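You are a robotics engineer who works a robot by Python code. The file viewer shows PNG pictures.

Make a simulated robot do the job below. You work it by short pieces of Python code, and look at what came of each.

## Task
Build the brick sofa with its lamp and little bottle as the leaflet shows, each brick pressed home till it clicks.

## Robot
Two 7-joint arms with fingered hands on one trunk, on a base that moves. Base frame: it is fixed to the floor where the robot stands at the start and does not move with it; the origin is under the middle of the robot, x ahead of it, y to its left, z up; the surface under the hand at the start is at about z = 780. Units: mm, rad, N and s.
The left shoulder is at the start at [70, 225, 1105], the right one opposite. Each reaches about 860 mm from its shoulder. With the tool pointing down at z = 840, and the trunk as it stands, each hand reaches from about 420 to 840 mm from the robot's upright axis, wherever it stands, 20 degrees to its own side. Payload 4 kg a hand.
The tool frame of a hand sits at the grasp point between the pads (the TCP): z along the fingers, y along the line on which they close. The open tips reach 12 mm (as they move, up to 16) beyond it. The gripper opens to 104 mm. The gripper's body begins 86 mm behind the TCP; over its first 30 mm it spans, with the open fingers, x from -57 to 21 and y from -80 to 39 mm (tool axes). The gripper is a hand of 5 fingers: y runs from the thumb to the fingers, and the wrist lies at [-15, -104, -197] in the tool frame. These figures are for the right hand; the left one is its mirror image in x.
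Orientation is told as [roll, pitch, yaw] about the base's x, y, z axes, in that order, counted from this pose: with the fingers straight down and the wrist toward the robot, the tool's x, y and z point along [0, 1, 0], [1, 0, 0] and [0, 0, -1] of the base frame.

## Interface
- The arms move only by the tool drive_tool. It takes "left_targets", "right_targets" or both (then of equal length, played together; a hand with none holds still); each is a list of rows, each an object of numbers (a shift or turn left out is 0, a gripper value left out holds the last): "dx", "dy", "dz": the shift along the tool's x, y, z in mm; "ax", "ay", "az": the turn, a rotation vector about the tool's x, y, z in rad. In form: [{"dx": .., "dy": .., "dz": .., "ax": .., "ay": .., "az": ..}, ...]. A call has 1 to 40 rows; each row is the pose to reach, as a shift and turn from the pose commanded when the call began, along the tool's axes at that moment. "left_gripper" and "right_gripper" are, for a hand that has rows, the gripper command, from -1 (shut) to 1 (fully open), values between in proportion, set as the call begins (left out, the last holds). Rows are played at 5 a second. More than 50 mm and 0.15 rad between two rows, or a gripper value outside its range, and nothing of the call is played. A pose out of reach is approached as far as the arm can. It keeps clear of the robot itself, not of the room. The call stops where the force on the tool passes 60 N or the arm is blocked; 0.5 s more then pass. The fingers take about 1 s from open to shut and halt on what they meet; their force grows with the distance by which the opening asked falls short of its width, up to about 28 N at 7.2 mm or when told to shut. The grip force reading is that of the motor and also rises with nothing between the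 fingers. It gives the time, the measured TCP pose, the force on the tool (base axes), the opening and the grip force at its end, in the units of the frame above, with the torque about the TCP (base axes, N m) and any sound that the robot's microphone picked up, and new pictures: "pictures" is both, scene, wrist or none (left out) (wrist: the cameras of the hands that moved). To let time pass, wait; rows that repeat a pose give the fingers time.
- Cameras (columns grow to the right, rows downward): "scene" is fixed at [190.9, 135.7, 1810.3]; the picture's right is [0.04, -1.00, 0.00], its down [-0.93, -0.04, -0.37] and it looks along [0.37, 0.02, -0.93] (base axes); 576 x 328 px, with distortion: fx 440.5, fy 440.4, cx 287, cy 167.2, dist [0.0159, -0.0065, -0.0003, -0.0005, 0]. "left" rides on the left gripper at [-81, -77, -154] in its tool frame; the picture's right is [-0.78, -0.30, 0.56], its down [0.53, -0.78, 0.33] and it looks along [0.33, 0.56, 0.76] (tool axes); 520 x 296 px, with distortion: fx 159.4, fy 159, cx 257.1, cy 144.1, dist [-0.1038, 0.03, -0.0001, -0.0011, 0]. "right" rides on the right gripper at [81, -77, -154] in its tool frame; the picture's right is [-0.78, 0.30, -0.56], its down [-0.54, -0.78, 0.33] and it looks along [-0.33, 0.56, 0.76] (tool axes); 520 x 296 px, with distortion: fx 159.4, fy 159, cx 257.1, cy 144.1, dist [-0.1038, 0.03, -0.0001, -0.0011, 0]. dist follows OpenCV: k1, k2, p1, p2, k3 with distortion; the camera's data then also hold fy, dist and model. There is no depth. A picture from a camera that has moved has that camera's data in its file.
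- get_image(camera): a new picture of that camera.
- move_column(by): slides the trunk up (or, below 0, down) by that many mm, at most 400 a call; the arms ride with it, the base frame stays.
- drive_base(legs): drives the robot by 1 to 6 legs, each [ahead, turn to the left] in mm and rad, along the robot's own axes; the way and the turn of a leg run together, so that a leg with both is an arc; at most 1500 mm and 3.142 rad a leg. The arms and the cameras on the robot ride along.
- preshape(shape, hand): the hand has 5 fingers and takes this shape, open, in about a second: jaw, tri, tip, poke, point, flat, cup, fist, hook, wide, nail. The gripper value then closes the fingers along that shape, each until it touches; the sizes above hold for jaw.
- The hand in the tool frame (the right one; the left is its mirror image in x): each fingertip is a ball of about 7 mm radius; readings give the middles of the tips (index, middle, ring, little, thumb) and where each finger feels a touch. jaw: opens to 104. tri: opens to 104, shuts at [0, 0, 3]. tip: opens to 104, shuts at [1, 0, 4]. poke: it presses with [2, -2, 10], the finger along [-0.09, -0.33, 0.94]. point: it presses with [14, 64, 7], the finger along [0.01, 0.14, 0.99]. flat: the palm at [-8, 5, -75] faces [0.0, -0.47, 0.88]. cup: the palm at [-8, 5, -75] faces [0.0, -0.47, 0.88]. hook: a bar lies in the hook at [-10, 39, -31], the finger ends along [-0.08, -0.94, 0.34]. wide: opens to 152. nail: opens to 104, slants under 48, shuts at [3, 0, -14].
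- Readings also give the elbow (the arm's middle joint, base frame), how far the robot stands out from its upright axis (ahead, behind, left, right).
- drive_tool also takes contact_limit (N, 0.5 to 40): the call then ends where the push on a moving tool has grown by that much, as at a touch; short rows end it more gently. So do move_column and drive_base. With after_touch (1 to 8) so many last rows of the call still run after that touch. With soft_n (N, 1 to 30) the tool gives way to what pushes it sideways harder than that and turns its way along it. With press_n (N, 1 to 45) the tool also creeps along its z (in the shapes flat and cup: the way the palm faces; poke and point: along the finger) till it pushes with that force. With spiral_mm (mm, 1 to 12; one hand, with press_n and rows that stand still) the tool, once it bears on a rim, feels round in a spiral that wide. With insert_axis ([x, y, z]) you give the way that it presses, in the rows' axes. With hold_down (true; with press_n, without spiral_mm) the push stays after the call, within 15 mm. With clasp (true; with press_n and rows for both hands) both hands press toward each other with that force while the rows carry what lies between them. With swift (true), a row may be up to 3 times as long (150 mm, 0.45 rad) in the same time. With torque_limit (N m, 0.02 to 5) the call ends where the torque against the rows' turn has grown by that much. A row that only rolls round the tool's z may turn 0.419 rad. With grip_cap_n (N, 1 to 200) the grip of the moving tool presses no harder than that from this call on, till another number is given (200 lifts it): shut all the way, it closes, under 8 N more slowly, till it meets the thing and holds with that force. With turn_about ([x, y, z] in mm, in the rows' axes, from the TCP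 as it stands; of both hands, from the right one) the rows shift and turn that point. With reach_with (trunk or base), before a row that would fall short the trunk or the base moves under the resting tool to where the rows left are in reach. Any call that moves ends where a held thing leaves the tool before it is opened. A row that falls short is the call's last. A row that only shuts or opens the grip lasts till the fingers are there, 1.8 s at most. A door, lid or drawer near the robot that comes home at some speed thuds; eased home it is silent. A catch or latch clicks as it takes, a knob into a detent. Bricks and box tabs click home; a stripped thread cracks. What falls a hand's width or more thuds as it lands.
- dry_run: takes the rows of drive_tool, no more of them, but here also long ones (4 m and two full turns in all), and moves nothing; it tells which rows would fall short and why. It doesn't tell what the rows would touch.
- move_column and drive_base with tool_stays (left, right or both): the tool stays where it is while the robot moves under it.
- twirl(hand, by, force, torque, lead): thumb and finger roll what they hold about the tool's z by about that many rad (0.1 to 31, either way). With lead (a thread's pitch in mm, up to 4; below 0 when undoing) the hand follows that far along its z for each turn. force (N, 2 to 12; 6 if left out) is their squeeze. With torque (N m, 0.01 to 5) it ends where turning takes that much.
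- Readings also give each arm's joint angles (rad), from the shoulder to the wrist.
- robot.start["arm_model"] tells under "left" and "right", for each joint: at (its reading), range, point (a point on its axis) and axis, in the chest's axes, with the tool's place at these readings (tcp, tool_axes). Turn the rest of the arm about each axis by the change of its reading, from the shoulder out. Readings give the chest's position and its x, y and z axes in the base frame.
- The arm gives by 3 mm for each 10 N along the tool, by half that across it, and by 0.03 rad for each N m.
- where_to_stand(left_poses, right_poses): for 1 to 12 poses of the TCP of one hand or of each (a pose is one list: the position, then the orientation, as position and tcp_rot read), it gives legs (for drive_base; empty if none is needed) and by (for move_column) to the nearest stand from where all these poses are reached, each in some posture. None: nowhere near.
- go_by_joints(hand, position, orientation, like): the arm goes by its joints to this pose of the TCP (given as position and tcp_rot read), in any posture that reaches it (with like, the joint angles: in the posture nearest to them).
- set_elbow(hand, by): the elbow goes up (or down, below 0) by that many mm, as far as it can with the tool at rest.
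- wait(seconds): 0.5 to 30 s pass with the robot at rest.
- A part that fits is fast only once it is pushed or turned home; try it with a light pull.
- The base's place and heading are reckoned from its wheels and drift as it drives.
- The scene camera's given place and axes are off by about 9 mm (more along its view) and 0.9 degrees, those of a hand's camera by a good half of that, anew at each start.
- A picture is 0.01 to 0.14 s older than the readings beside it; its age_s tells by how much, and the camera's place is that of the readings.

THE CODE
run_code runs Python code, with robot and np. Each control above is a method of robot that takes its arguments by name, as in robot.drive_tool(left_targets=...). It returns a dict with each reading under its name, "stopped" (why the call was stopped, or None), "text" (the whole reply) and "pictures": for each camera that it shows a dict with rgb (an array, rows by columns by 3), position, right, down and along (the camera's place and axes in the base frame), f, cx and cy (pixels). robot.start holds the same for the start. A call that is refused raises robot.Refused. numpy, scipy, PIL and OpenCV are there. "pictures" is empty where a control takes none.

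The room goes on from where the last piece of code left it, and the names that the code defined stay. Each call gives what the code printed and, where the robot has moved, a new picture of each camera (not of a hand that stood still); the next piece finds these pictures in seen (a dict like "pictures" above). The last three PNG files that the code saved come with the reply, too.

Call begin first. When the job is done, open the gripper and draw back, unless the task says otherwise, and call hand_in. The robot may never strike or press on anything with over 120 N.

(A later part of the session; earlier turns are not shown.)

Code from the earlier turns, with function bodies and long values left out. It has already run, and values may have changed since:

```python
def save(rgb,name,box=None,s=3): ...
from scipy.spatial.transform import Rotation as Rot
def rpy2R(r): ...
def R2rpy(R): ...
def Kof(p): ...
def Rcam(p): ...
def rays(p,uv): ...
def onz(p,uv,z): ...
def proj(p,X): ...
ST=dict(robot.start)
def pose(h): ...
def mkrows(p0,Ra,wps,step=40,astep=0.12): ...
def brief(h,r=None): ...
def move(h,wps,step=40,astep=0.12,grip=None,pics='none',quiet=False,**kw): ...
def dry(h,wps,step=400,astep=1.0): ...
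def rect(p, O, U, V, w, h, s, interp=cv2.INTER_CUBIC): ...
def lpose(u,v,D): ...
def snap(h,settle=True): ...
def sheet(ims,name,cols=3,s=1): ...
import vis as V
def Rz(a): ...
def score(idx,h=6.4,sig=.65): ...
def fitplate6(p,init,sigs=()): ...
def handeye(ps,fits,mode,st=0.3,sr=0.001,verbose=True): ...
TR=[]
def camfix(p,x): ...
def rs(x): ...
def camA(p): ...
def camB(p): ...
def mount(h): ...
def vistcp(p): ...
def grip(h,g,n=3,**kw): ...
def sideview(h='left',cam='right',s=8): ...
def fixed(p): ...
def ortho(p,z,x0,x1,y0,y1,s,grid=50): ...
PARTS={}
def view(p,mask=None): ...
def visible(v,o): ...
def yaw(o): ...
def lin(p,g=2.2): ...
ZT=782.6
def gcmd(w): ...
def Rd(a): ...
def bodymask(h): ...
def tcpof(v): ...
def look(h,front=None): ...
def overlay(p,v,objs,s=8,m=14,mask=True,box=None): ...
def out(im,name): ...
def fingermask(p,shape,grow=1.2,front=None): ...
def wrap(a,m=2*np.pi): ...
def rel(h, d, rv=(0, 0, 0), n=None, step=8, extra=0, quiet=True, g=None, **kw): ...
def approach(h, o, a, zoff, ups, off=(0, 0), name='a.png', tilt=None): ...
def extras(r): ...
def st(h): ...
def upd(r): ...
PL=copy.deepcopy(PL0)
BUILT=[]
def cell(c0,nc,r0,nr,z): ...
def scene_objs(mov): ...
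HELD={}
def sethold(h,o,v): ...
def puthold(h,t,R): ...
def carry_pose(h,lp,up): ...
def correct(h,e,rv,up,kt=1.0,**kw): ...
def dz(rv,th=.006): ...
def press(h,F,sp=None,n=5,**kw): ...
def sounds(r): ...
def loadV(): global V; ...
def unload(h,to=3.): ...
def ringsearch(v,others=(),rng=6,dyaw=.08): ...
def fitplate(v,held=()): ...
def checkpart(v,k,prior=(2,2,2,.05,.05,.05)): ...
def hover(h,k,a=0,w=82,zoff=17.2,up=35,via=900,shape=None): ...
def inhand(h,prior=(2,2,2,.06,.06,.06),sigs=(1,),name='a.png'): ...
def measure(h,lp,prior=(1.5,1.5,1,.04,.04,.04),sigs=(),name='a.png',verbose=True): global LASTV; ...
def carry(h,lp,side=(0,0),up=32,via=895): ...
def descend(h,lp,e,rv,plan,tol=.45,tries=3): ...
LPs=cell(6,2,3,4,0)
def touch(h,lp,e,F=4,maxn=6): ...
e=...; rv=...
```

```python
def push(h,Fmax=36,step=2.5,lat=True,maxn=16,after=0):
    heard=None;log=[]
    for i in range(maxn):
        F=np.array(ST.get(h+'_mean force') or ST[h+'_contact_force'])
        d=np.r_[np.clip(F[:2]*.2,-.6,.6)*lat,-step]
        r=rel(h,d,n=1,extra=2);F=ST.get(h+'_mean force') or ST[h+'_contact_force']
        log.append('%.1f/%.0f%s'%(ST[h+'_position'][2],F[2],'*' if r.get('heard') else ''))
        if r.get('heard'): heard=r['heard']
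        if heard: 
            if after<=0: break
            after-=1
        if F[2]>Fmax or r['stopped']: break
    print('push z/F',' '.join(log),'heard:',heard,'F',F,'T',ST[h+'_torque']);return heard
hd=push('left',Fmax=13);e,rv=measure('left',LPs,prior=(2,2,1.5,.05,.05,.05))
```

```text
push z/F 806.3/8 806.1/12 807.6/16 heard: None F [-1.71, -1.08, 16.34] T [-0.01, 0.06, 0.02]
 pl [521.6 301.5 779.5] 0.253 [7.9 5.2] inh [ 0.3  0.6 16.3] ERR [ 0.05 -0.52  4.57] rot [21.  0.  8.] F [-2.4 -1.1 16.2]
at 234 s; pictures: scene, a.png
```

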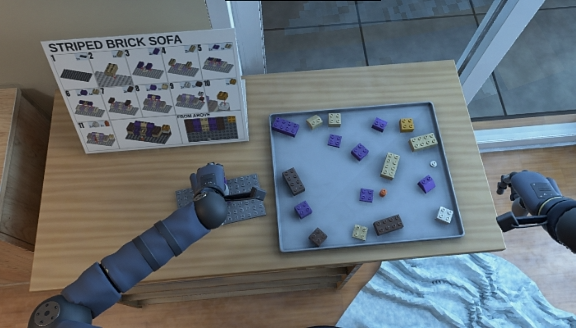

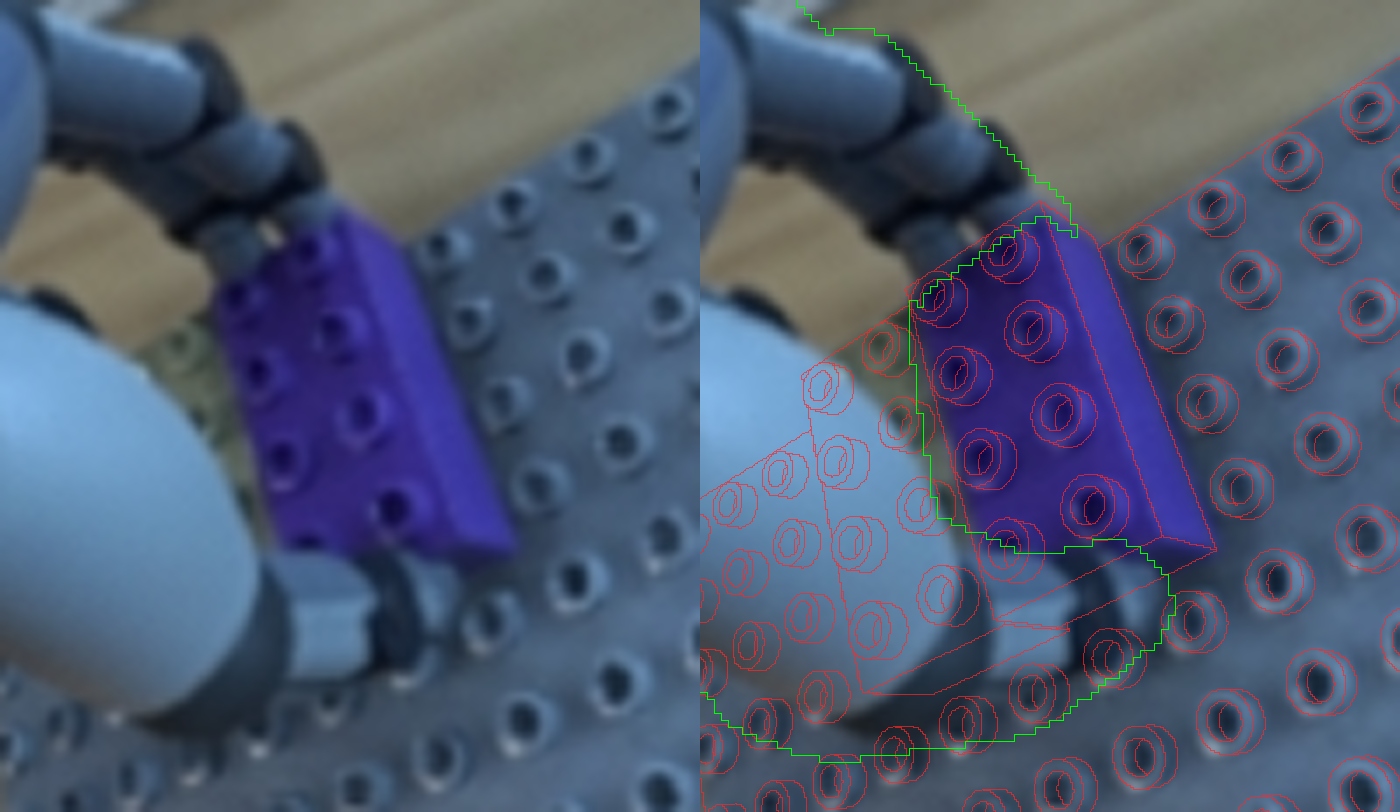

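```python
def wiggle(h,F=5,rad=2.,bias=(0,0),turns=2,n=8,yawamp=0.,endbias=0.):
    R=pose(h)[1];rows=[];N=turns*n
    for i in range(1,N+1):
        a=2*np.pi*i/n;k=min(1,(i+1)/n)
        d=R.T@PL['R']@np.array([bias[0]*k+rad*k*np.cos(a),bias[1]*k+rad*k*np.sin(a),0])
        rows.append(dict(dx=float(d[0]),dy=float(d[1]),dz=0.,az=float(yawamp*np.sin(a*1.5))))
    d=R.T@PL['R']@np.r_[np.array(bias)*endbias,0]
    rows+=[dict(dx=float(d[0]),dy=float(d[1]),dz=0.)]*2
    r=upd(robot.drive_tool(**{h+'_targets':rows,'press_n':F}));print('wiggle',sounds(r),ST[h+'_position'],ST[h+'_tcp_rot'],ST[h+'_contact_force']);return r
unload('left',5)
r=wiggle('left',5,2,(0,1.0),endbias=.3)
e,rv=measure('left',LPs,prior=(2,2,1.5,.05,.05,.05))
```

```text
unloaded [545.6, 297.6, 806.6] [2.2, -1.0, 5.3] [0.0, 0.0, -0.03]
wiggle {} [545.1, 299.7, 806.2] [-0.002, -0.018, 0.271] [0.7, 0.4, 3.7]
 pl [520.3 301.5 779.5] 0.246 [8.4 6.1] inh [ 0.2 -0.  15.4] ERR [-0.41  0.33  5.08] rot [ 7. 22.  6.] F [0.9 0.3 3.5]
at 240 s; pictures: scene, a.png
```

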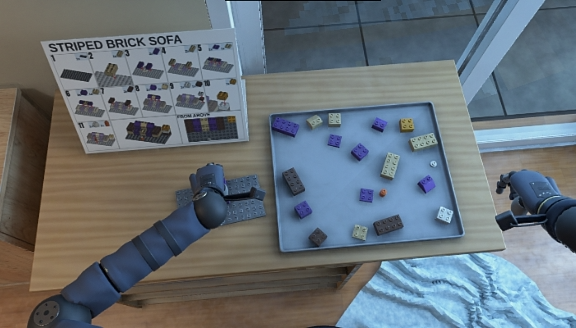

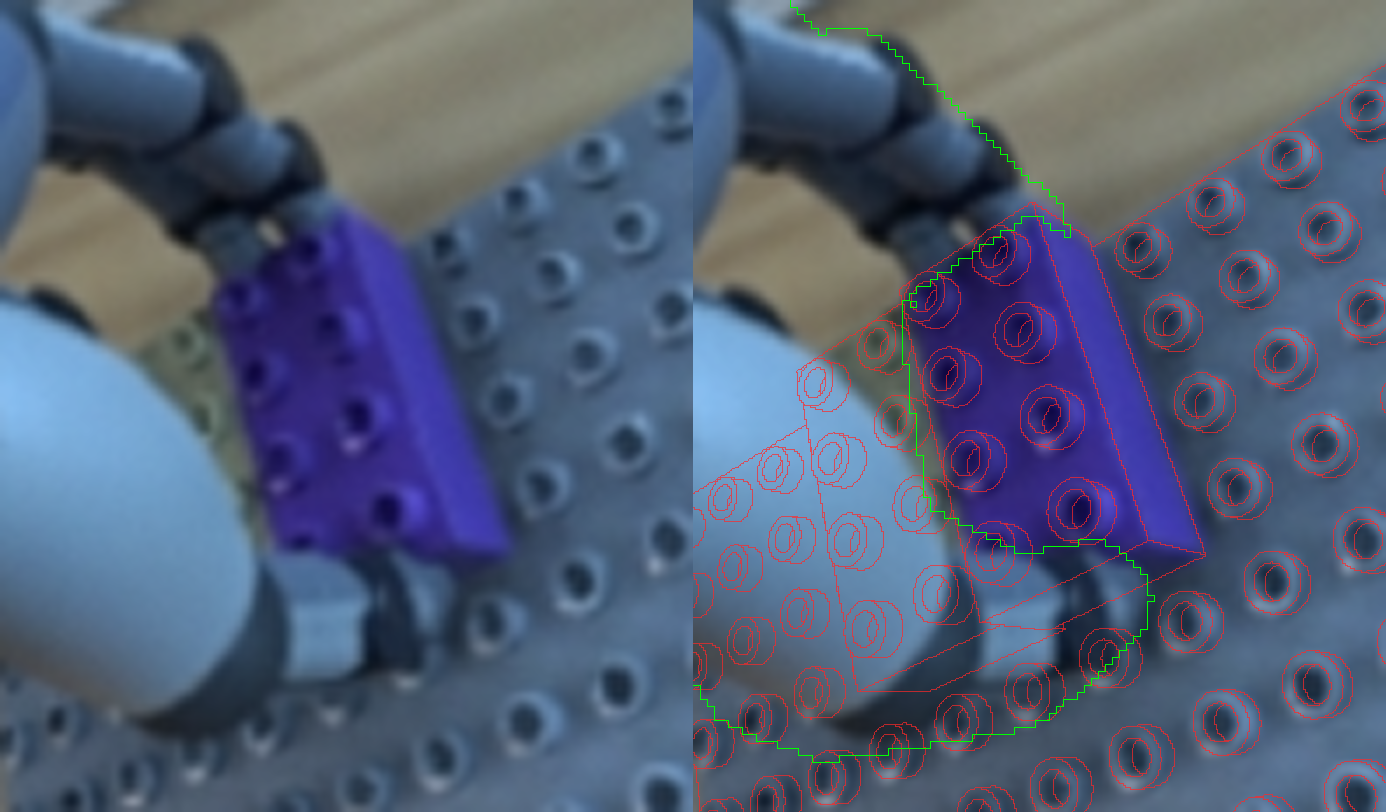

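```python
hd=push('left',Fmax=29);e,rv=measure('left',LPs,prior=(2,2,2.5,.05,.05,.05));st('left')
```

```text
push z/F 806.0/8 805.7/12 805.8/16 805.4/20 802.4/19* heard: click F [-0.68, 0.21, 18.97] T [0.05, 0.02, 0.02]
 pl [520.5 302.  779.6] 0.244 [9.8 6.6] inh [ 1.1  0.4 16.1] ERR [0.63 1.14 0.23] rot [6. 2. 1.] F [-1.   0.  18.2]
left [545.8, 300.3, 802.4] [-0.003, -0.029, 0.27] F [-1.03, 0.01, 18.25] T [0.03, 0.08, 0.0] w 42.7 g 27.8 tips [[-9.4, 31.2, 4.4], [7.6, 32.8, 3.3], [1.5, -34.3, 3.3]] touch [[-8.8, 30.8, 4.5], [8.3, 31.8, 8.4], None, None, [1.2, -33.6, 2.9]]
at 244 s; pictures: scene, left, a.png
```

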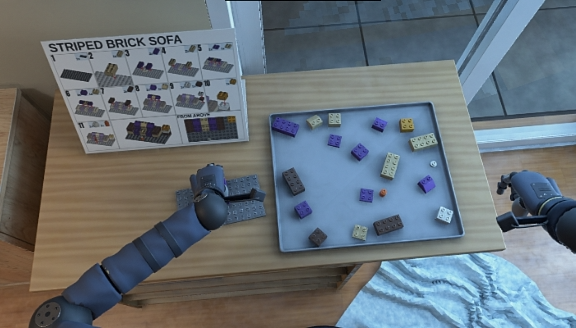

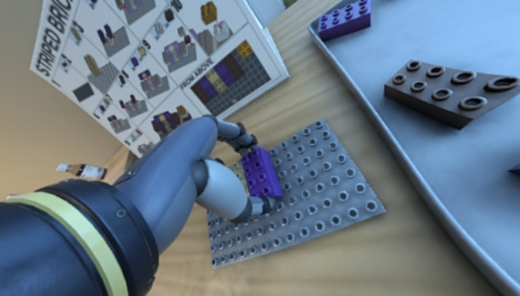

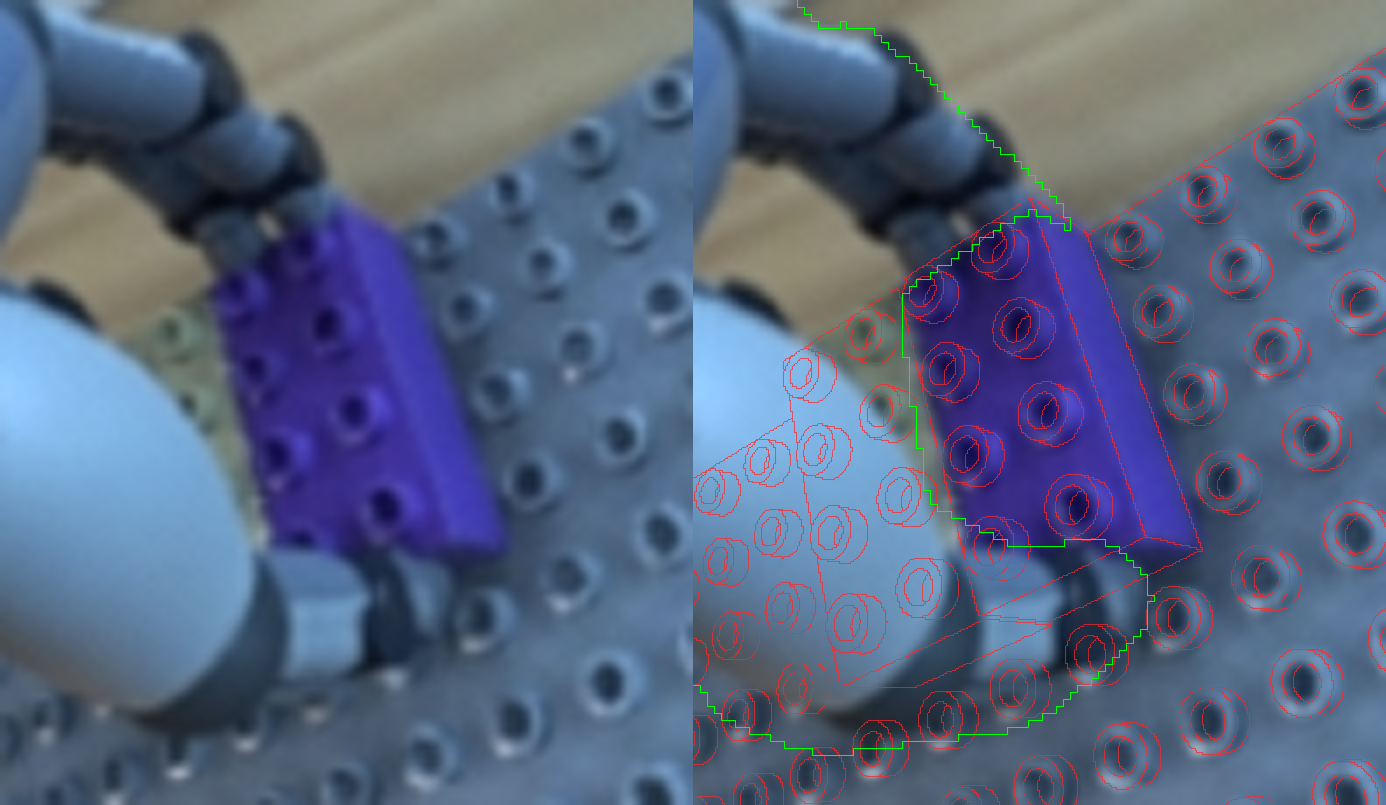

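```python
def release(h,lp,w,lift=40,firm=0):
    if firm: push(h,Fmax=firm)
    unload(h);r=grip(h,gcmd(w),6)
    if sounds(r): print(sounds(r))
    r=rel(h,(0,0,lift),step=8,contact_limit=6)
    o=HELD.pop(h)[0];BUILT.append((o,lp));PARTS.pop(o['name'],None)
    v,p=look(h);f=fitplate(v);print(' plate',PL['t'],round(yaw(PL),3),np.array(f['rms']));checkpart(v,o['name'])
    out(overlay(p,v,scene_objs(False),s=5,m=4,mask=False),'a.png')
PARTS.pop('T24a',None)
release('left',LPs,84,firm=26)
o=PARTS['P24a']
for a in (-np.pi/2,0,-np.pi):
    Rt=Rd(yaw(o)+a);print(yaw(o)+a,dry('left',[([o['t'][0],o['t'][1],900],Rt),(o['t']+[0,0,17],Rt)])[:330])
out(np.hstack([ortho(TR[4],z,670,790,90,210,6,20) for z in (783,802)]),'b.png')
```

```text
push z/F 802.3/23 802.1/27 heard: None F [-1.09, -0.07, 27.11] T [0.09, 0.1, 0.05]
unloaded [545.6, 299.0, 802.8] [1.1, -0.3, 3.3] [0.06, -0.09, -0.05]
 plate [512.97 297.96 779.93] 0.234 [6.7]
 check P24b [ 0.98  0.84 -1.44] [-15.  -5.  -2.] [4.4] sd [0.17 0.3  0.61]
-0.3377136454092735 every row is in reach
left fingertips at the last pose, as now bent (base frame): [[774.0, 119.0, 795.0], [779.0, 136.0, 795.0], [732.0, 170.0, 855.0], [734.0, 181.0, 861.0], [682.0, 162.0, 796.0]]
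1.233082681385623 left hand would fall short: row 2 (row 2: the arm is stretched; short by 41.0 mm and 0.0 rad; the last pose is in reach with the trunk moved by -50.0 mm; with reach_with the robot looks for a place from which the rows are in reach)
left fingertips at the last pose, as now bent (base frame): [[755.0, 189.0, 795.0], [739.0, 193.0,
-1.90850997220417 left hand would fall short: row 3, 4 (row 3: the arm is stretched; short by 44.0 mm and 0.384 rad; no clear posture reaches the last pose from here; it does with the base 200.0 mm ahead and 0.0 to the left; with reach_with the robot looks for a place from which the rows are in reach)
left fingertips at the last pose, as now bent
at 252 s; pictures: scene, left, a.png, b.png
```

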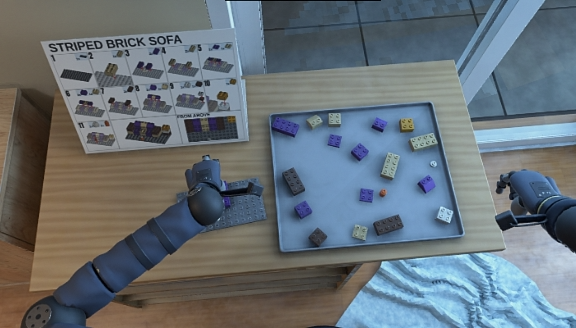

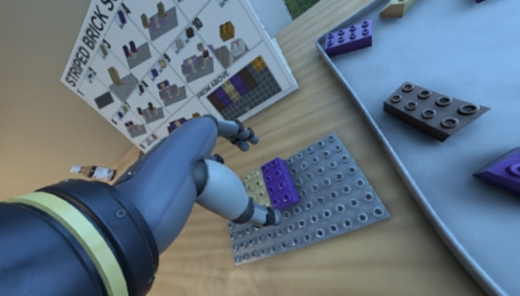

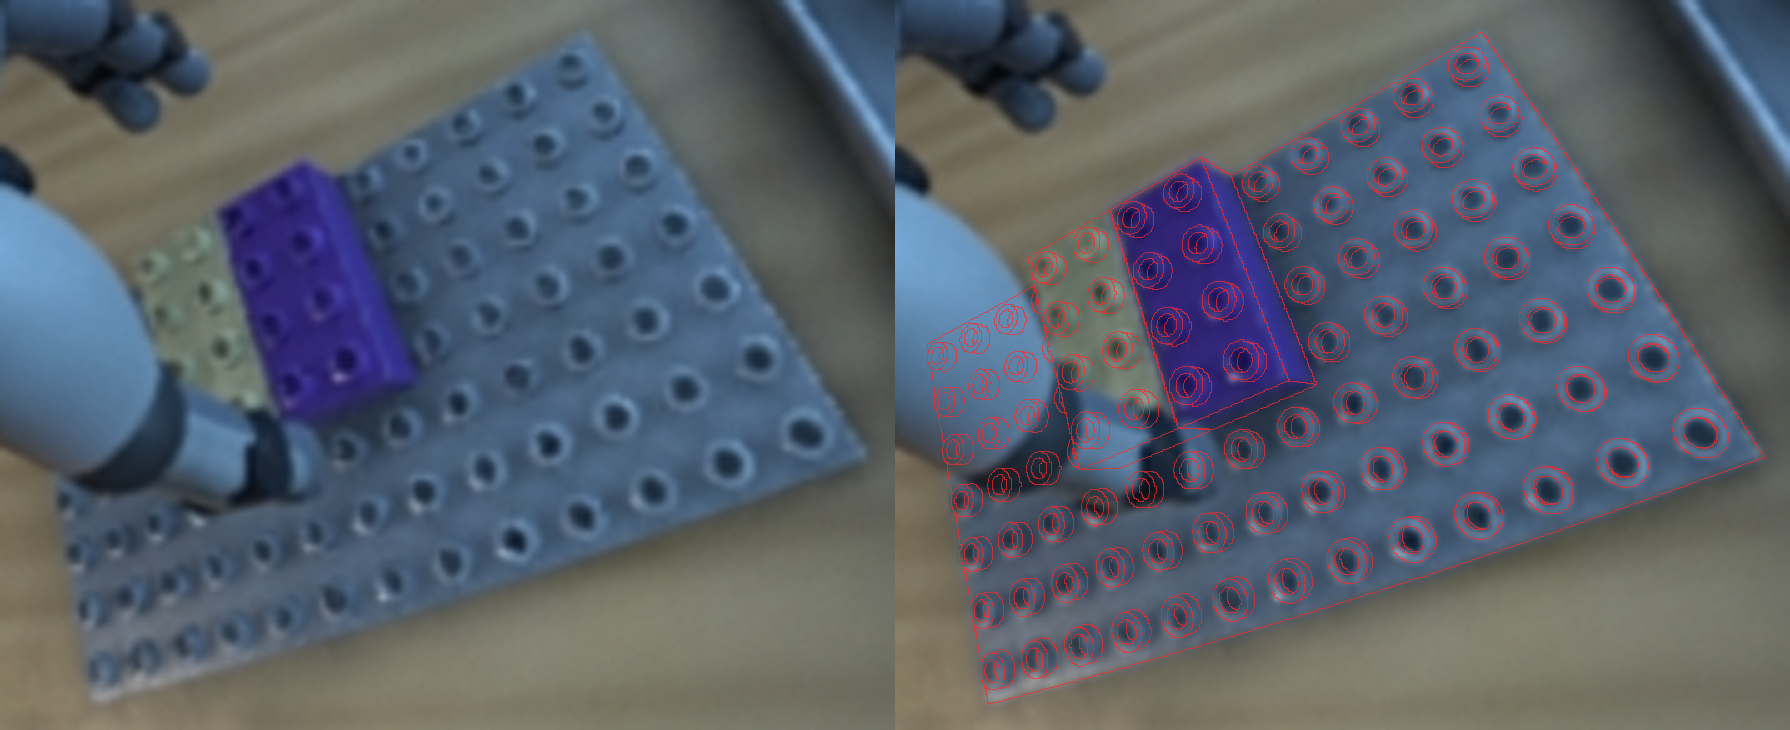

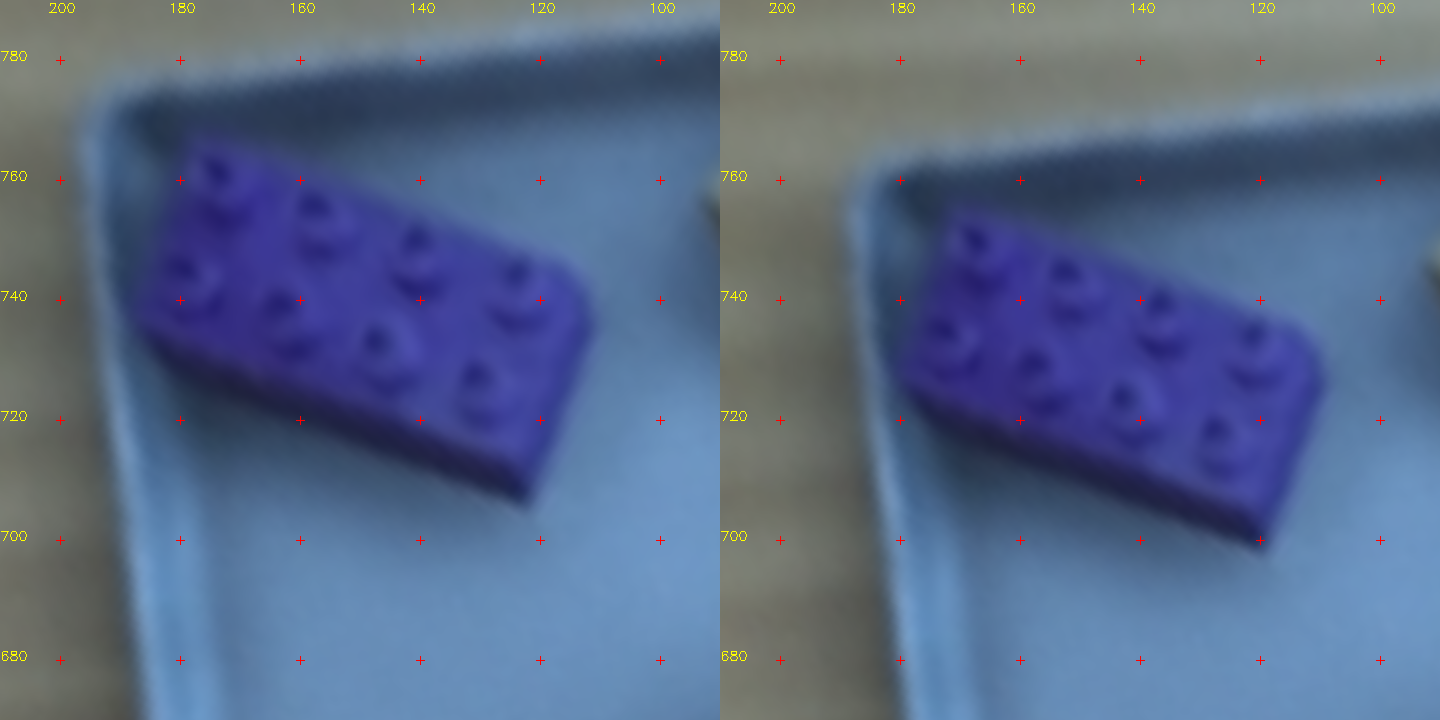

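```python
def closeon(h,size,steps=(4,-3,-9,-15),full=True,cap=None):
    for s in steps: grip(h,gcmd(max(size+s,0)),4,**({'grip_cap_n':cap} if cap else {}))
    if full: grip(h,-1,5)
    upd(robot.wait(seconds=.7));st(h)
def grab(h,o):
    v,p=look(h,o);f=V.fit([v],[o],[3,3,.5,.02,.02,.08 if o['nx']>1 else 0],iters=10,sigs=(1,),ss=3,ground=0,sig=.85);sethold(h,o,v)
o=hover('left','P24a',-np.pi/2,w=44,shape='tip',up=30)
d=approach('left',o,-np.pi/2,17.2,[14,6,None],off=(-5,0));st('left')
```

```text
left p=[730.4 144.  830.8] rot=[0.0, 0.007, -0.338] F=[0.4, 0.0, 0.4] w=43.2 g=0.0 stop=None
 part [730.86 143.34 782.6 ] 1.219 [6.9] move [ -0.42  -5.53 -16.98] [ -2.37  -6.59 -14.24]
 part [732.06 143.98 782.6 ] 1.219 [7.1] move [ 0.8  -0.1  -9.33] [5.83 4.24 5.07]
 part [732.21 144.34 782.6 ] 1.234 [9.] move [ 0.35 -0.1  -5.98] [-2.83  1.    9.68]
left [730.5, 139.7, 805.3] [0.003, 0.0, -0.346] F [-0.03, -0.07, -0.09] T [-0.02, -0.01, -0.03] w 43.2 g 0.1 tips [[0.3, 29.2, 4.2], [0.5, -30.1, 3.0]] touch None
at 261 s; pictures: scene, left, a.png
```

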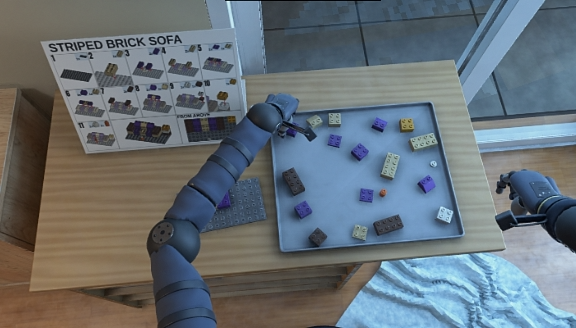

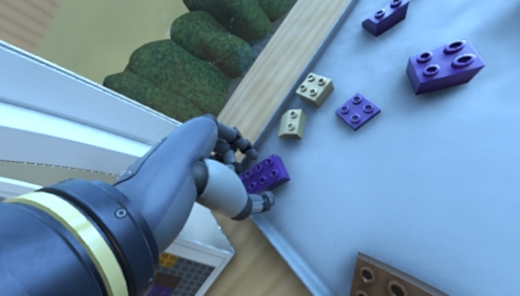

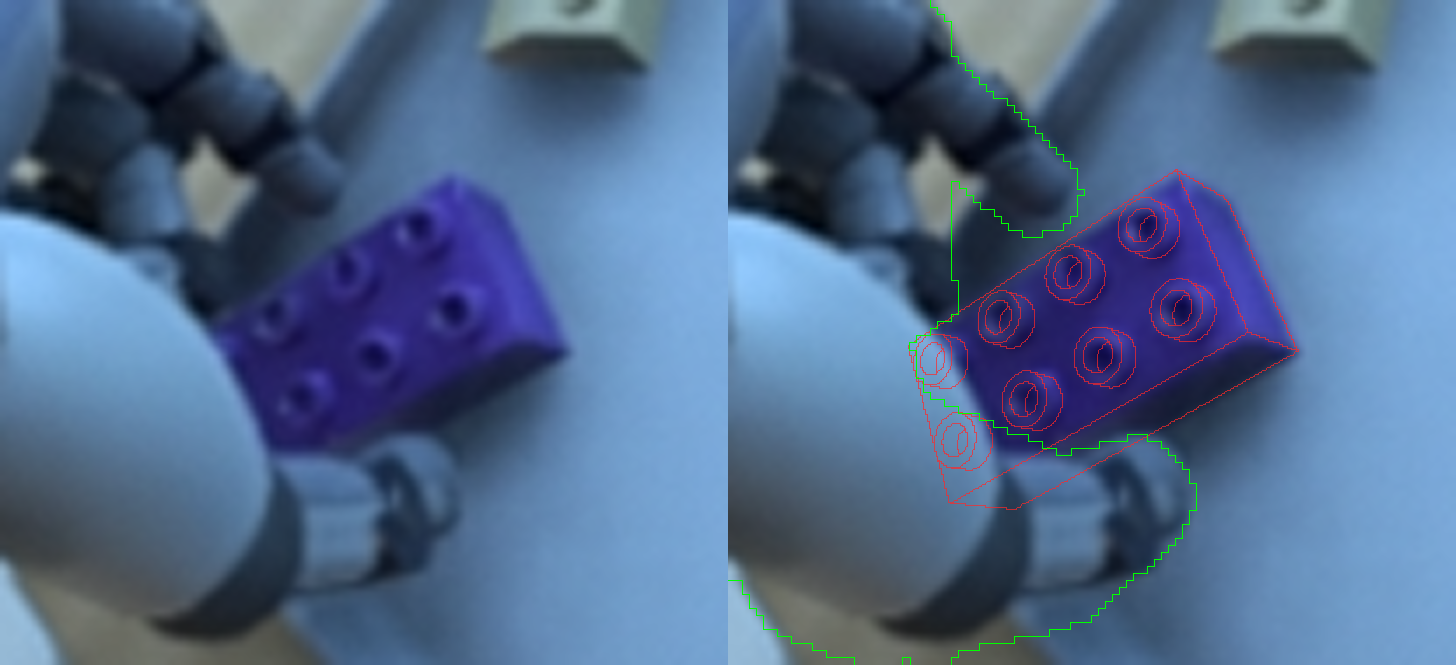

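```python
r=rel('left',(0,0,-5),step=2.5,contact_limit=3);closeon('left',32,full=False);grab('left',o)
r=rel('left',(0,0,30),step=5,contact_limit=5);inhand('left');st('left')
```

```text
left [730.1, 140.2, 804.2] [0.004, -0.004, -0.345] F [0.52, 0.14, 2.33] T [-0.01, -0.07, 0.02] w 16.6 g 4.3 tips [[-0.6, 17.0, 4.1], [0.2, -19.0, 3.4]] touch None
 inhand [ 6.01 -0.6  21.13] world tilt [1227.   85.   59.] [10.4]
left [733.4, 140.7, 830.4] [0.004, -0.001, -0.349] F [-0.71, 0.13, -0.32] T [0.01, 0.01, -0.01] w 14.8 g 0.8 tips [[0.1, 16.2, 4.5], [-0.3, -19.1, 4.4]] touch [[0.5, 15.9, 4.6], None, None, None, [0.9, -15.7, 4.0]]
at 271 s; pictures: scene, left, a.png
```

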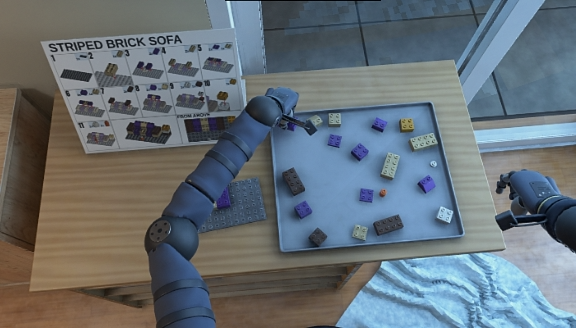

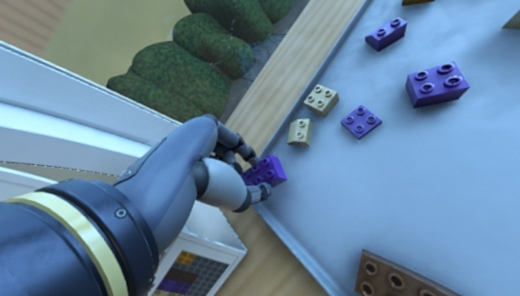

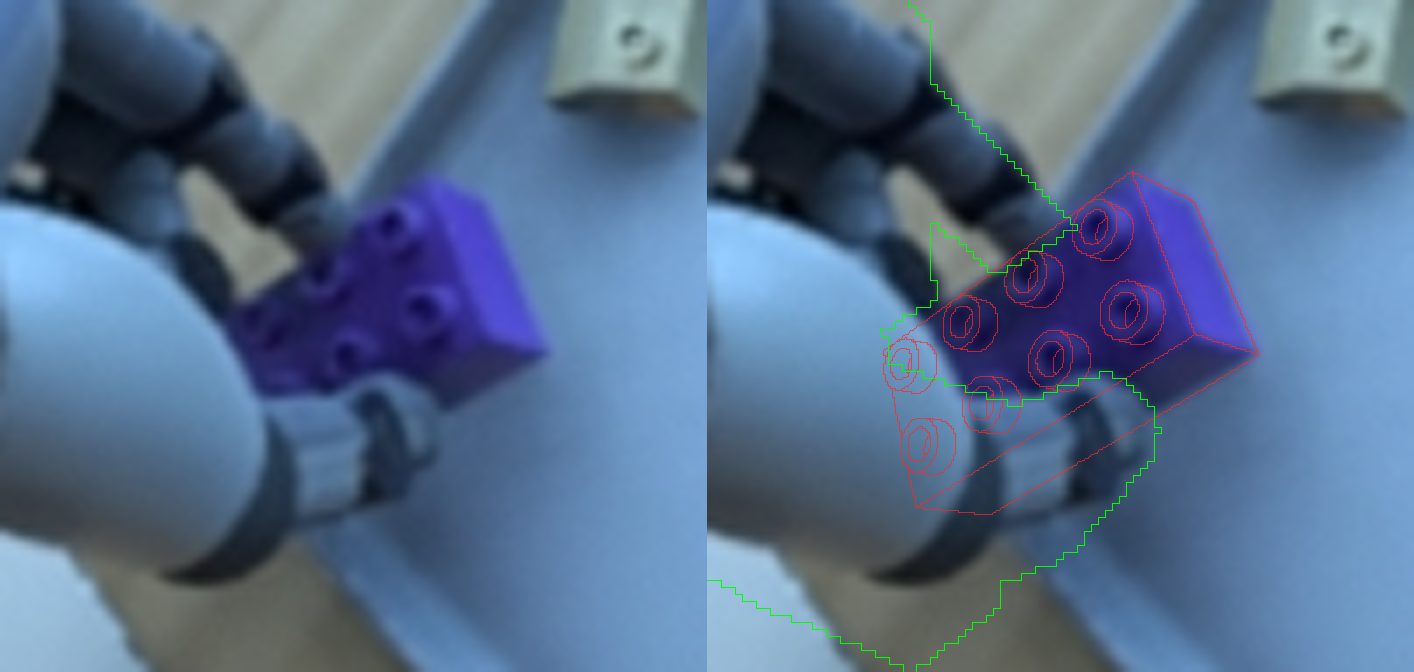

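```python
grip('left',gcmd(10),4);st('left')
def setdown(h,xy,byaw,w,size,via=850,zs=None,level=True):
    zs=ZT if zs is None else zs
    o,lt,lR=HELD[h];p0,R0_=pose(h)
    Rt=Rz(byaw)@lR.T
    if not level: Rt=Rd(R2rpy(Rt)[2])
    tt=np.r_[xy,zs]-Rt@lt
    if p0[2]<via-5: move(h,[([p0[0],p0[1],via],R0_)],step=10,quiet=True)
    move(h,[([tt[0],tt[1],via],Rt)],step=20,astep=.07,quiet=True)
    move(h,[(tt+[0,0,12],Rt)],step=12,quiet=True);inhand(h,name=None)
    o,lt,lR=HELD[h];t,R=pose(h);zb=(t+R@lt)[2]
    r=rel(h,(0,0,zs-zb-4),step=1.5,contact_limit=1.5);st(h)
    for s in (-10,-3,3): grip(h,gcmd(size+s),3)
    grip(h,gcmd(w),3);r=rel(h,(0,0,30),step=8,contact_limit=5)
    HELD.pop(h);o['t'][2]=zs;o['R']=Rz(yaw(o));v,p=look(h,o)
    f=V.fit([v],[o],[5,5,0,0,0,.2 if o['nx']>1 else 0],iters=12,sigs=(2,1.5,1),ss=3,ground=0,sig=.85);print(' set',o['name'],o['t'],round(yaw(o),3),np.array(f['rms']))
    out(overlay(p,v,[o],m=22,s=7),'a.png')
setdown('left',(600,40),0.37,48,32)
```

```text
left [733.4, 140.6, 830.4] [0.004, -0.001, -0.349] F [-0.03, 0.1, -0.06] T [-0.04, 0.0, -0.01] w 14.0 g 16.8 tips [[-0.5, 16.0, 4.5], [0.0, -18.3, 2.5]] touch [[0.0, 17.0, 3.6], None, None, None, [0.0, -16.3, 3.0]]
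 inhand [ 4.91  0.49 22.4 ] world tilt [368.  -2.  -1.] [10.2]
left [590.6, 36.4, 803.0] [0.091, -0.062, -1.21] F None T [0.05, 0.0, 0.01] w 15.2 g 20.3 tips [[-0.2, 16.8, 4.9], [0.7, -17.2, 2.7]] touch None
 set P24a [600.94  36.72 782.6 ] 0.286 [10.9]
at 288 s; pictures: scene, left, a.png
```

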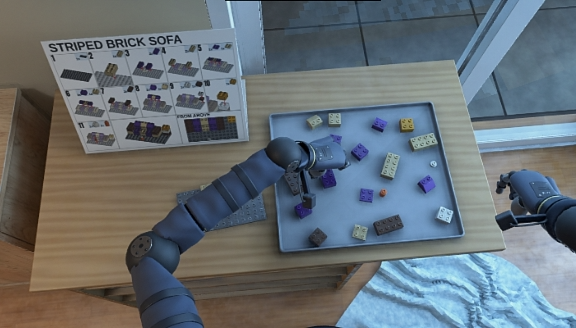

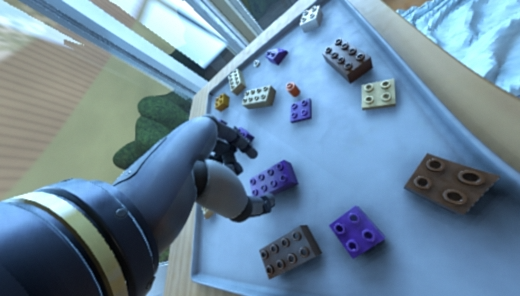

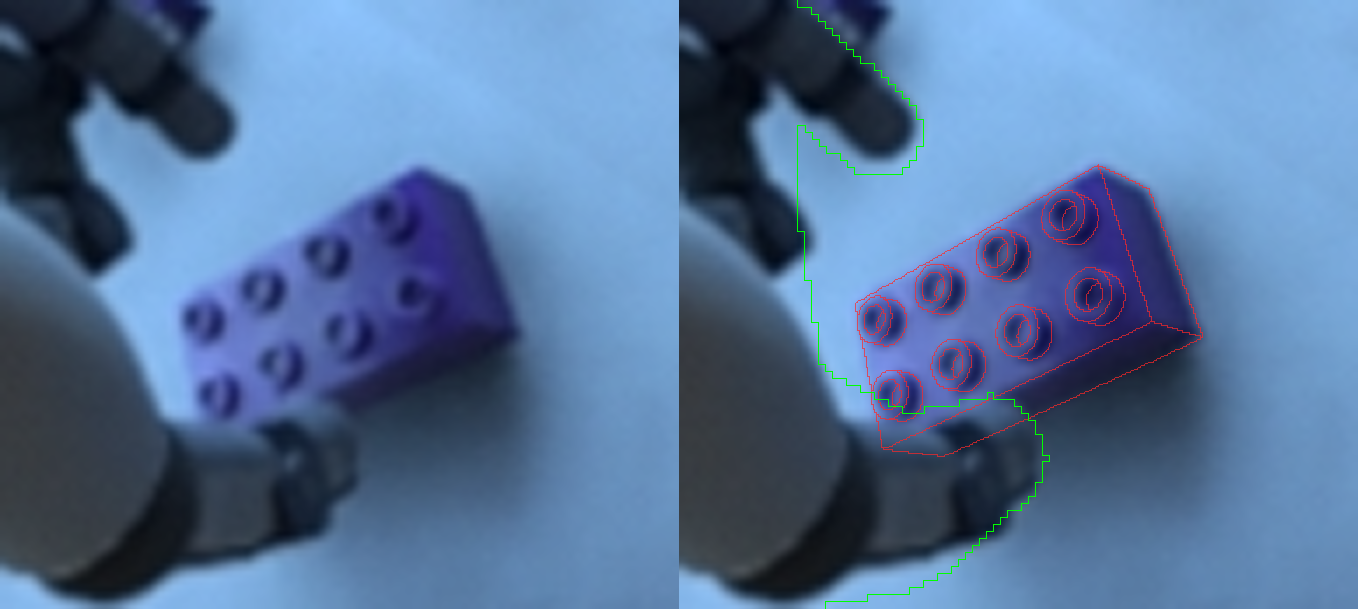

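```python
BIAS=np.array([0.6,0.7,0])
def descend(h,lp,e,rv,plan,tol=.5,tries=2):
    for (sx,sy,up) in plan:
        tg=np.array([sx,sy,0])+BIAS;d=e-tg
        d[:2]=np.where(np.abs(d[:2])<1.3,d[:2]*.6,d[:2]-np.sign(d[:2])*.5)
        r=correct(h,d,dz(rv,.005),up,contact_limit=4);e,rv=measure(h,lp)
        if r['stopped']: return e,rv
    for i in range(tries):
        d=e-tg
        if np.abs(d[:2]).max()<tol and abs(rv[2])<.012: break
        d[:2]*=.6;up=max(5.0,min(up,e[2])-.7)
        r=correct(h,d,dz(rv,.007),up,contact_limit=4);e,rv=measure(h,lp)
        if r['stopped']: break
    return e,rv
def touch(h,lp,e,F=4,maxn=6):
    r=rel(h,PL['R']@np.r_[-.5*(e-BIAS)[:2],-max(e[2]-3.5,1)],step=1.5,extra=1)
    for i in range(maxn):
        if ST[h+'_contact_force'][2]>F-1: break
        r=rel(h,(0,0,-1.5),n=1,extra=1)
        if sounds(r): print(sounds(r))
    return measure(h,lp,prior=(2,2,1.5,.05,.05,.05))
def pick(h,k,a=0,size=64,w=82,zoff=17.2,shape='tri',off=(0,0),steps=(4,-3,-9,-15)):
    o=hover(h,k,a,w,zoff,shape=shape);d=approach(h,o,a,zoff,[14,0,None],off=off)
    if np.abs(d).max()>1.5: rel(h,d*.7,contact_limit=4)
    closeon(h,size,steps);grab(h,o);r=rel(h,(0,0,25),step=5);inhand(h);st(h);return o
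o=pick('left','P24a')
LPs=cell(2,2,3,4,0)
e,rv=carry('left',LPs,(0,3))
e,rv=descend('left',LPs,e,rv,[(0,2.5,26),(0,2,13),(0,.2,7)])
```

```text
left p=[601.5  38.5 835.8] rot=[0.003, -0.002, 0.287] F=[-0.5, -0.3, 0.4] w=81.9 g=0.1 stop=None
 part [599.53  38.92 782.6 ] 0.28 [8.9] move [ -1.88   0.56 -22.15] [-2.36  4.52 -6.54]
 part [599.33  38.13 782.6 ] 0.285 [7.2] move [  0.26   1.19 -13.88] [5.76 1.67 4.89]
 part [600.2   38.35 782.6 ] 0.282 [8.] move [ 0.51 -0.99  0.61] [-3.39 -6.21 -8.32]
left [600.2, 39.6, 800.2] [0.005, 0.003, 0.287] F [0.59, 0.18, 1.55] T [0.02, -0.06, 0.0] w 42.5 g 28.5 tips [[-9.9, 31.8, 4.3], [8.6, 33.3, 3.9], [-0.4, -33.1, 3.1]] touch None
 inhand [-0.41  1.33 17.34] world tilt [272.  35.  -3.] [8.6]
left [600.9, 38.8, 823.8] [0.003, 0.006, 0.288] F [0.13, 0.15, -0.12] T [0.01, 0.03, 0.02] w 42.3 g 28.5 tips [[-9.9, 31.8, 4.3], [8.6, 33.3, 3.9], [-0.4, -33.1, 3.1]] touch [[-10.0, 31.9, 4.3], [8.3, 31.9, 6.0], None, None, [1.1, -32.1, 3.0]]
 pl [512.7 297.9 779.9] 0.233 [8.4 6.1] inh [-0.1  1.6 17.7] ERR [ 1.4   1.73 28.94] rot [ -2. -13.  -1.] F [ 0.   0.5 -0.2]
 pl [512.4 298.5 780. ] 0.232 [8.2 5.4] inh [-0.7  1.6 17.9] ERR [ 1.76  2.23 26.46] rot [ -7. -15.  32.] F [-0.  -0.2 -0.2]
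 pl [512.9 298.3 779.3] 0.235 [8.8 5.5] inh [-0.1  1.4 17.5] ERR [ 0.18  3.5  13.64] rot [ -1.   7. -20.] F [-0.1  0.1 -0.4]
 pl [512.4 298.5 779.7] 0.232 [9.3 6.3] inh [-0.1  1.2 17.1] ERR [0.49 1.08 6.75] rot [11.  7. -5.] F [0.2 0.  0.4]
at 319 s; pictures: scene, left, a.png
```

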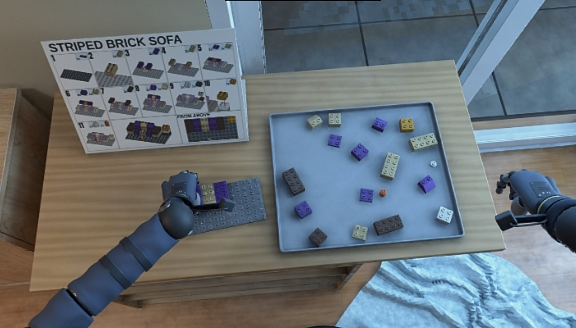

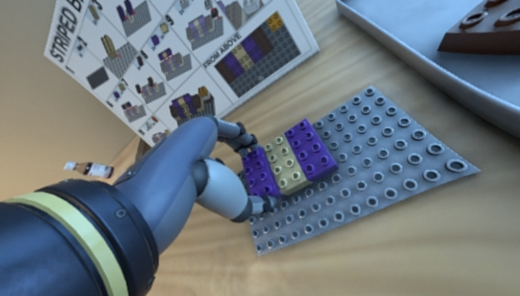

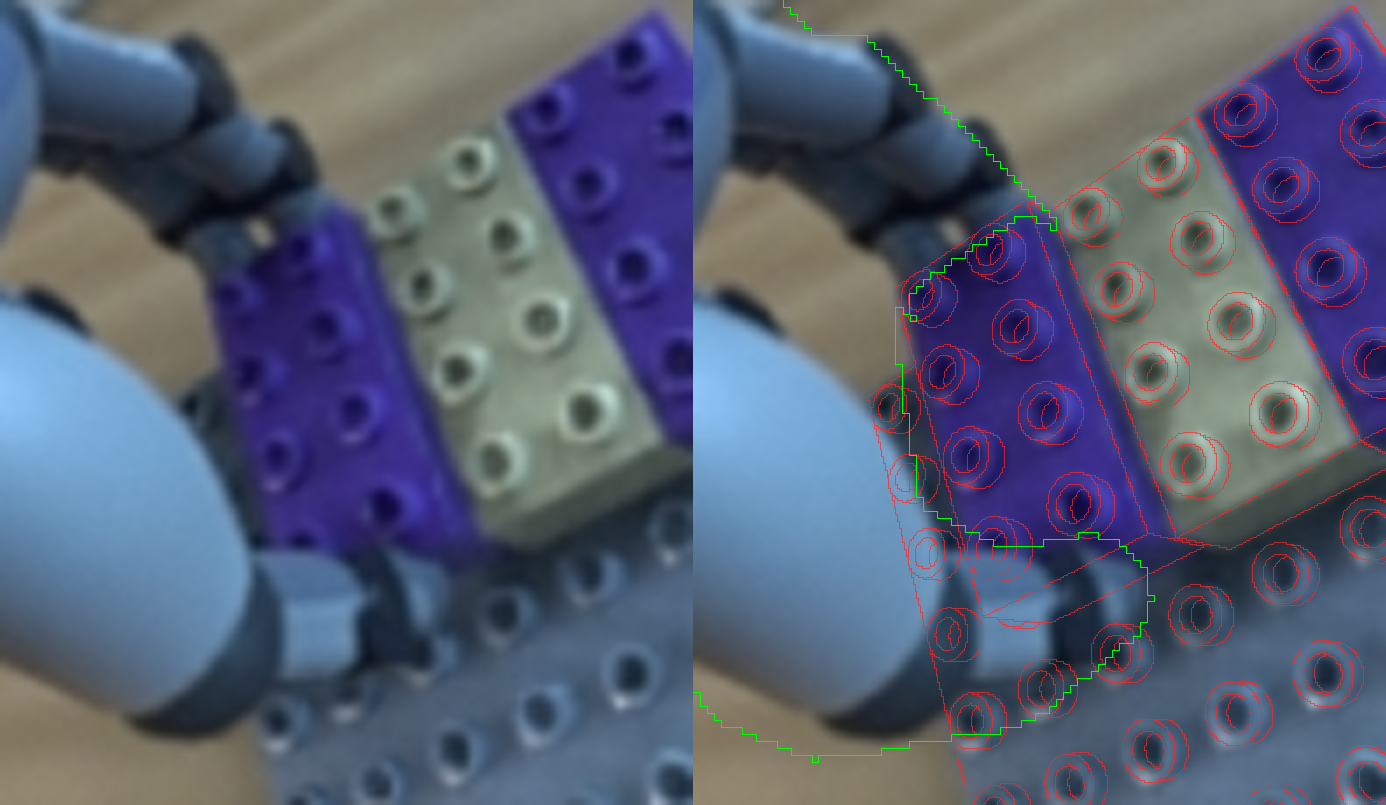

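```python
e,rv=touch('left',LPs,e)
r=wiggle('left',5,1.5,(0,-1.0),endbias=.3,turns=2)
e,rv=measure('left',LPs,prior=(2,2,1.5,.05,.05,.05))
if np.abs((e-BIAS)[:2]).max()<1.0:
    hd=push('left',Fmax=30);e,rv=measure('left',LPs,prior=(2,2,2.5,.05,.05,.05));st('left')
```

```text
pl [513.1 298.9 779.9] 0.219 [9.1 6.3] inh [-0.4  0.8 16.1] ERR [0.04 0.15 4.09] rot [-7. 12.  4.] F [0.3 0.3 5.2]
wiggle {} [523.4, 358.6, 806.3] [0.008, -0.02, 0.235] [1.1, 0.1, 3.9]
 pl [513.  298.  779.7] 0.219 [8.  5.2] inh [-0.7  0.7 16.5] ERR [0.13 0.42 3.49] rot [ 5. 16.  0.] F [ 1.  -0.3  3.7]
push z/F 806.1/9 805.9/11 804.4/15 804.1/18 805.1/23 801.6/23 801.4/28* heard: click F [0.16, 0.75, 28.45] T [0.02, 0.21, -0.04]
 pl [513.3 296.7 778.9] 0.22 [9.9 6.5] inh [ 0.7  2.1 17.6] ERR [ 2.03  1.66 -1.67] rot [-8. -5. -3.] F [-0.7  1.2 27.7]
left [524.3, 357.1, 801.4] [0.007, -0.032, 0.237] F [-0.7, 1.17, 27.67] T [-0.02, 0.22, -0.05] w 42.6 g 27.6 tips [[-8.8, 32.1, 4.1], [9.0, 32.3, 3.9], [-0.4, -33.5, 3.0]] touch [[-9.4, 30.2, 5.0], [8.6, 31.3, 6.2], None, None, [0.7, -33.7, 3.2]]
at 332 s; pictures: scene, left, a.png
```

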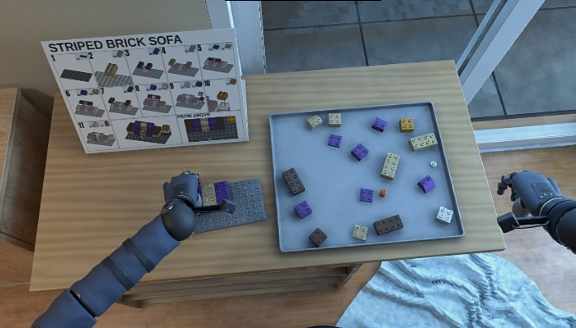

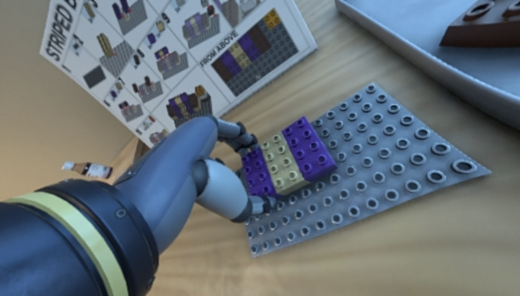

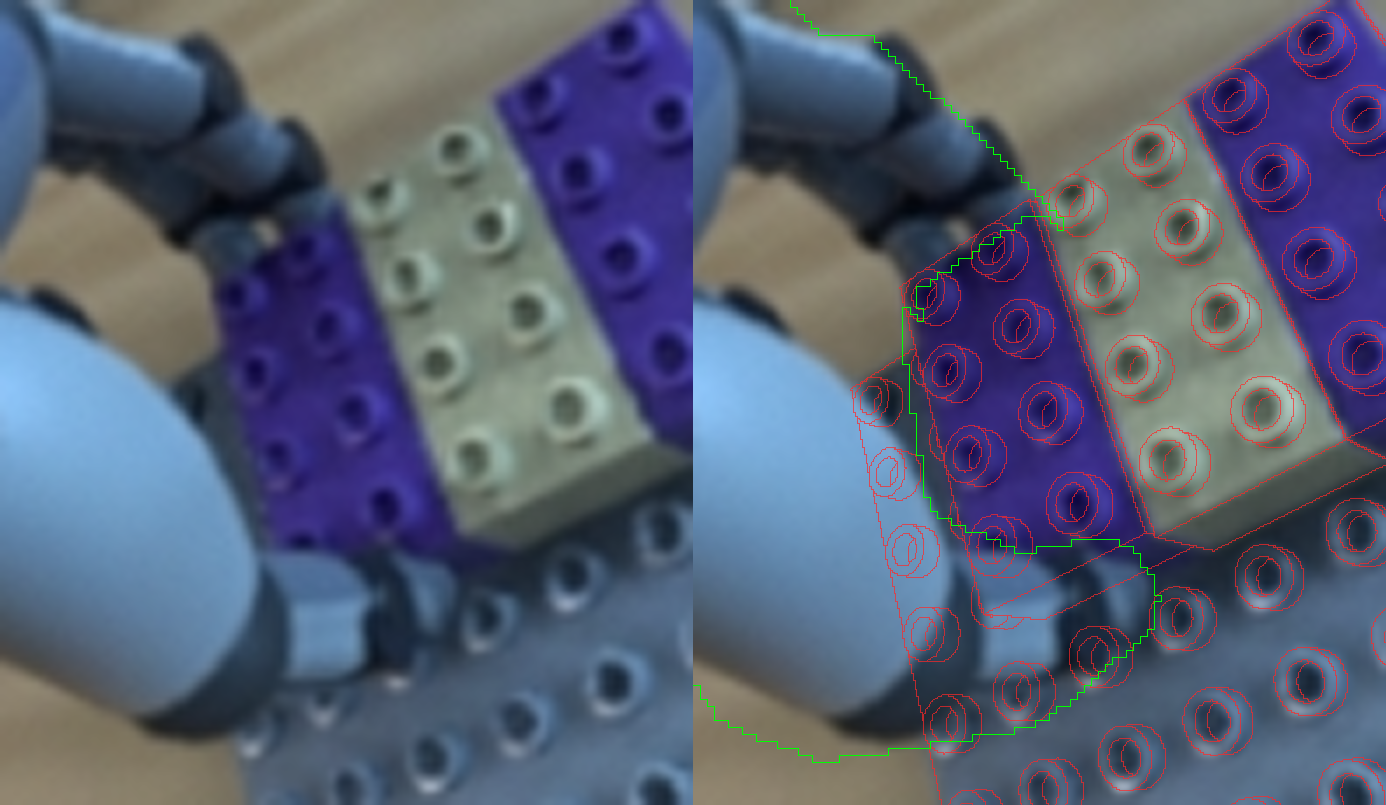

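```python
BIAS=np.array([0.3,0.4,0])
def release(h,lp,w,size,lift=40,firm=0,to=3.):
    if firm: push(h,Fmax=firm)
    unload(h,to)
    for s in (-18,-12,-7,-2,4):
        if size+s<0: continue
        r=grip(h,gcmd(size+s),3)
        if sounds(r): print(sounds(r))
    grip(h,gcmd(w),4);st(h)
    r=rel(h,(0,0,lift),step=8,contact_limit=6)
    o=HELD.pop(h)[0];BUILT.append((o,lp));PARTS.pop(o['name'],None)
    v,p=look(h);f=fitplate(v);print(' plate',PL['t'],round(yaw(PL),3),np.array(f['rms']));checkpart(v,o['name'])
    out(overlay(p,v,scene_objs(False),s=5,m=4,mask=False),'a.png')
release('left',LPs,82,64)
def reach(h,k,As):
    o=PARTS[k]
    for a in As:
        Rt=Rd(yaw(o)+a);print(h,k,'a',round(a,2),'yaw',round(yaw(o)+a,2),dry(h,[([o['t'][0],o['t'][1],880],Rt),(o['t']+[0,0,17],Rt)]).split('\n')[0][:200])
reach('left','T24b',[0]);reach('right','T24c',[np.pi/2,0,np.pi])
out(np.hstack([ortho(TR[1],z,610,790,-270,-130,5,20) for z in (783,802)]),'b.png')
```

```text
unloaded [521.8, 359.4, 801.2] [-0.6, -1.2, 3.9] [0.01, -0.05, -0.1]
left [521.9, 359.4, 801.1] [0.01, -0.02, 0.235] F [0.02, -0.04, -0.01] T [0.02, 0.0, 0.01] w 82.0 g 0.0 tips [[-9.3, 47.5, 4.2], [8.1, 48.3, 4.5], [0.1, -49.1, 2.8]] touch None
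 plate [511.64 297.62 779.74] 0.226 [8.6]
 check P24a [ 1.44  0.63 -2.07] [-40.  -1.   5.] [5.6] sd [0.25 0.41 0.76]
left T24b a 0 yaw -0.33 every row is in reach
right T24c a 1.57 yaw 0.3 every row is in reach
right T24c a 0 yaw -1.27 every row is in reach
right T24c a 3.14 yaw 1.87 right hand would fall short: row 1, 2, 3 (row 1: joint 7 at its end (1 is at the shoulder); short by 47.0 mm and 0.332 rad; no clear posture reaches the last pose from here; it does with the base 100.
at 343 s; pictures: scene, left, a.png, b.png
```

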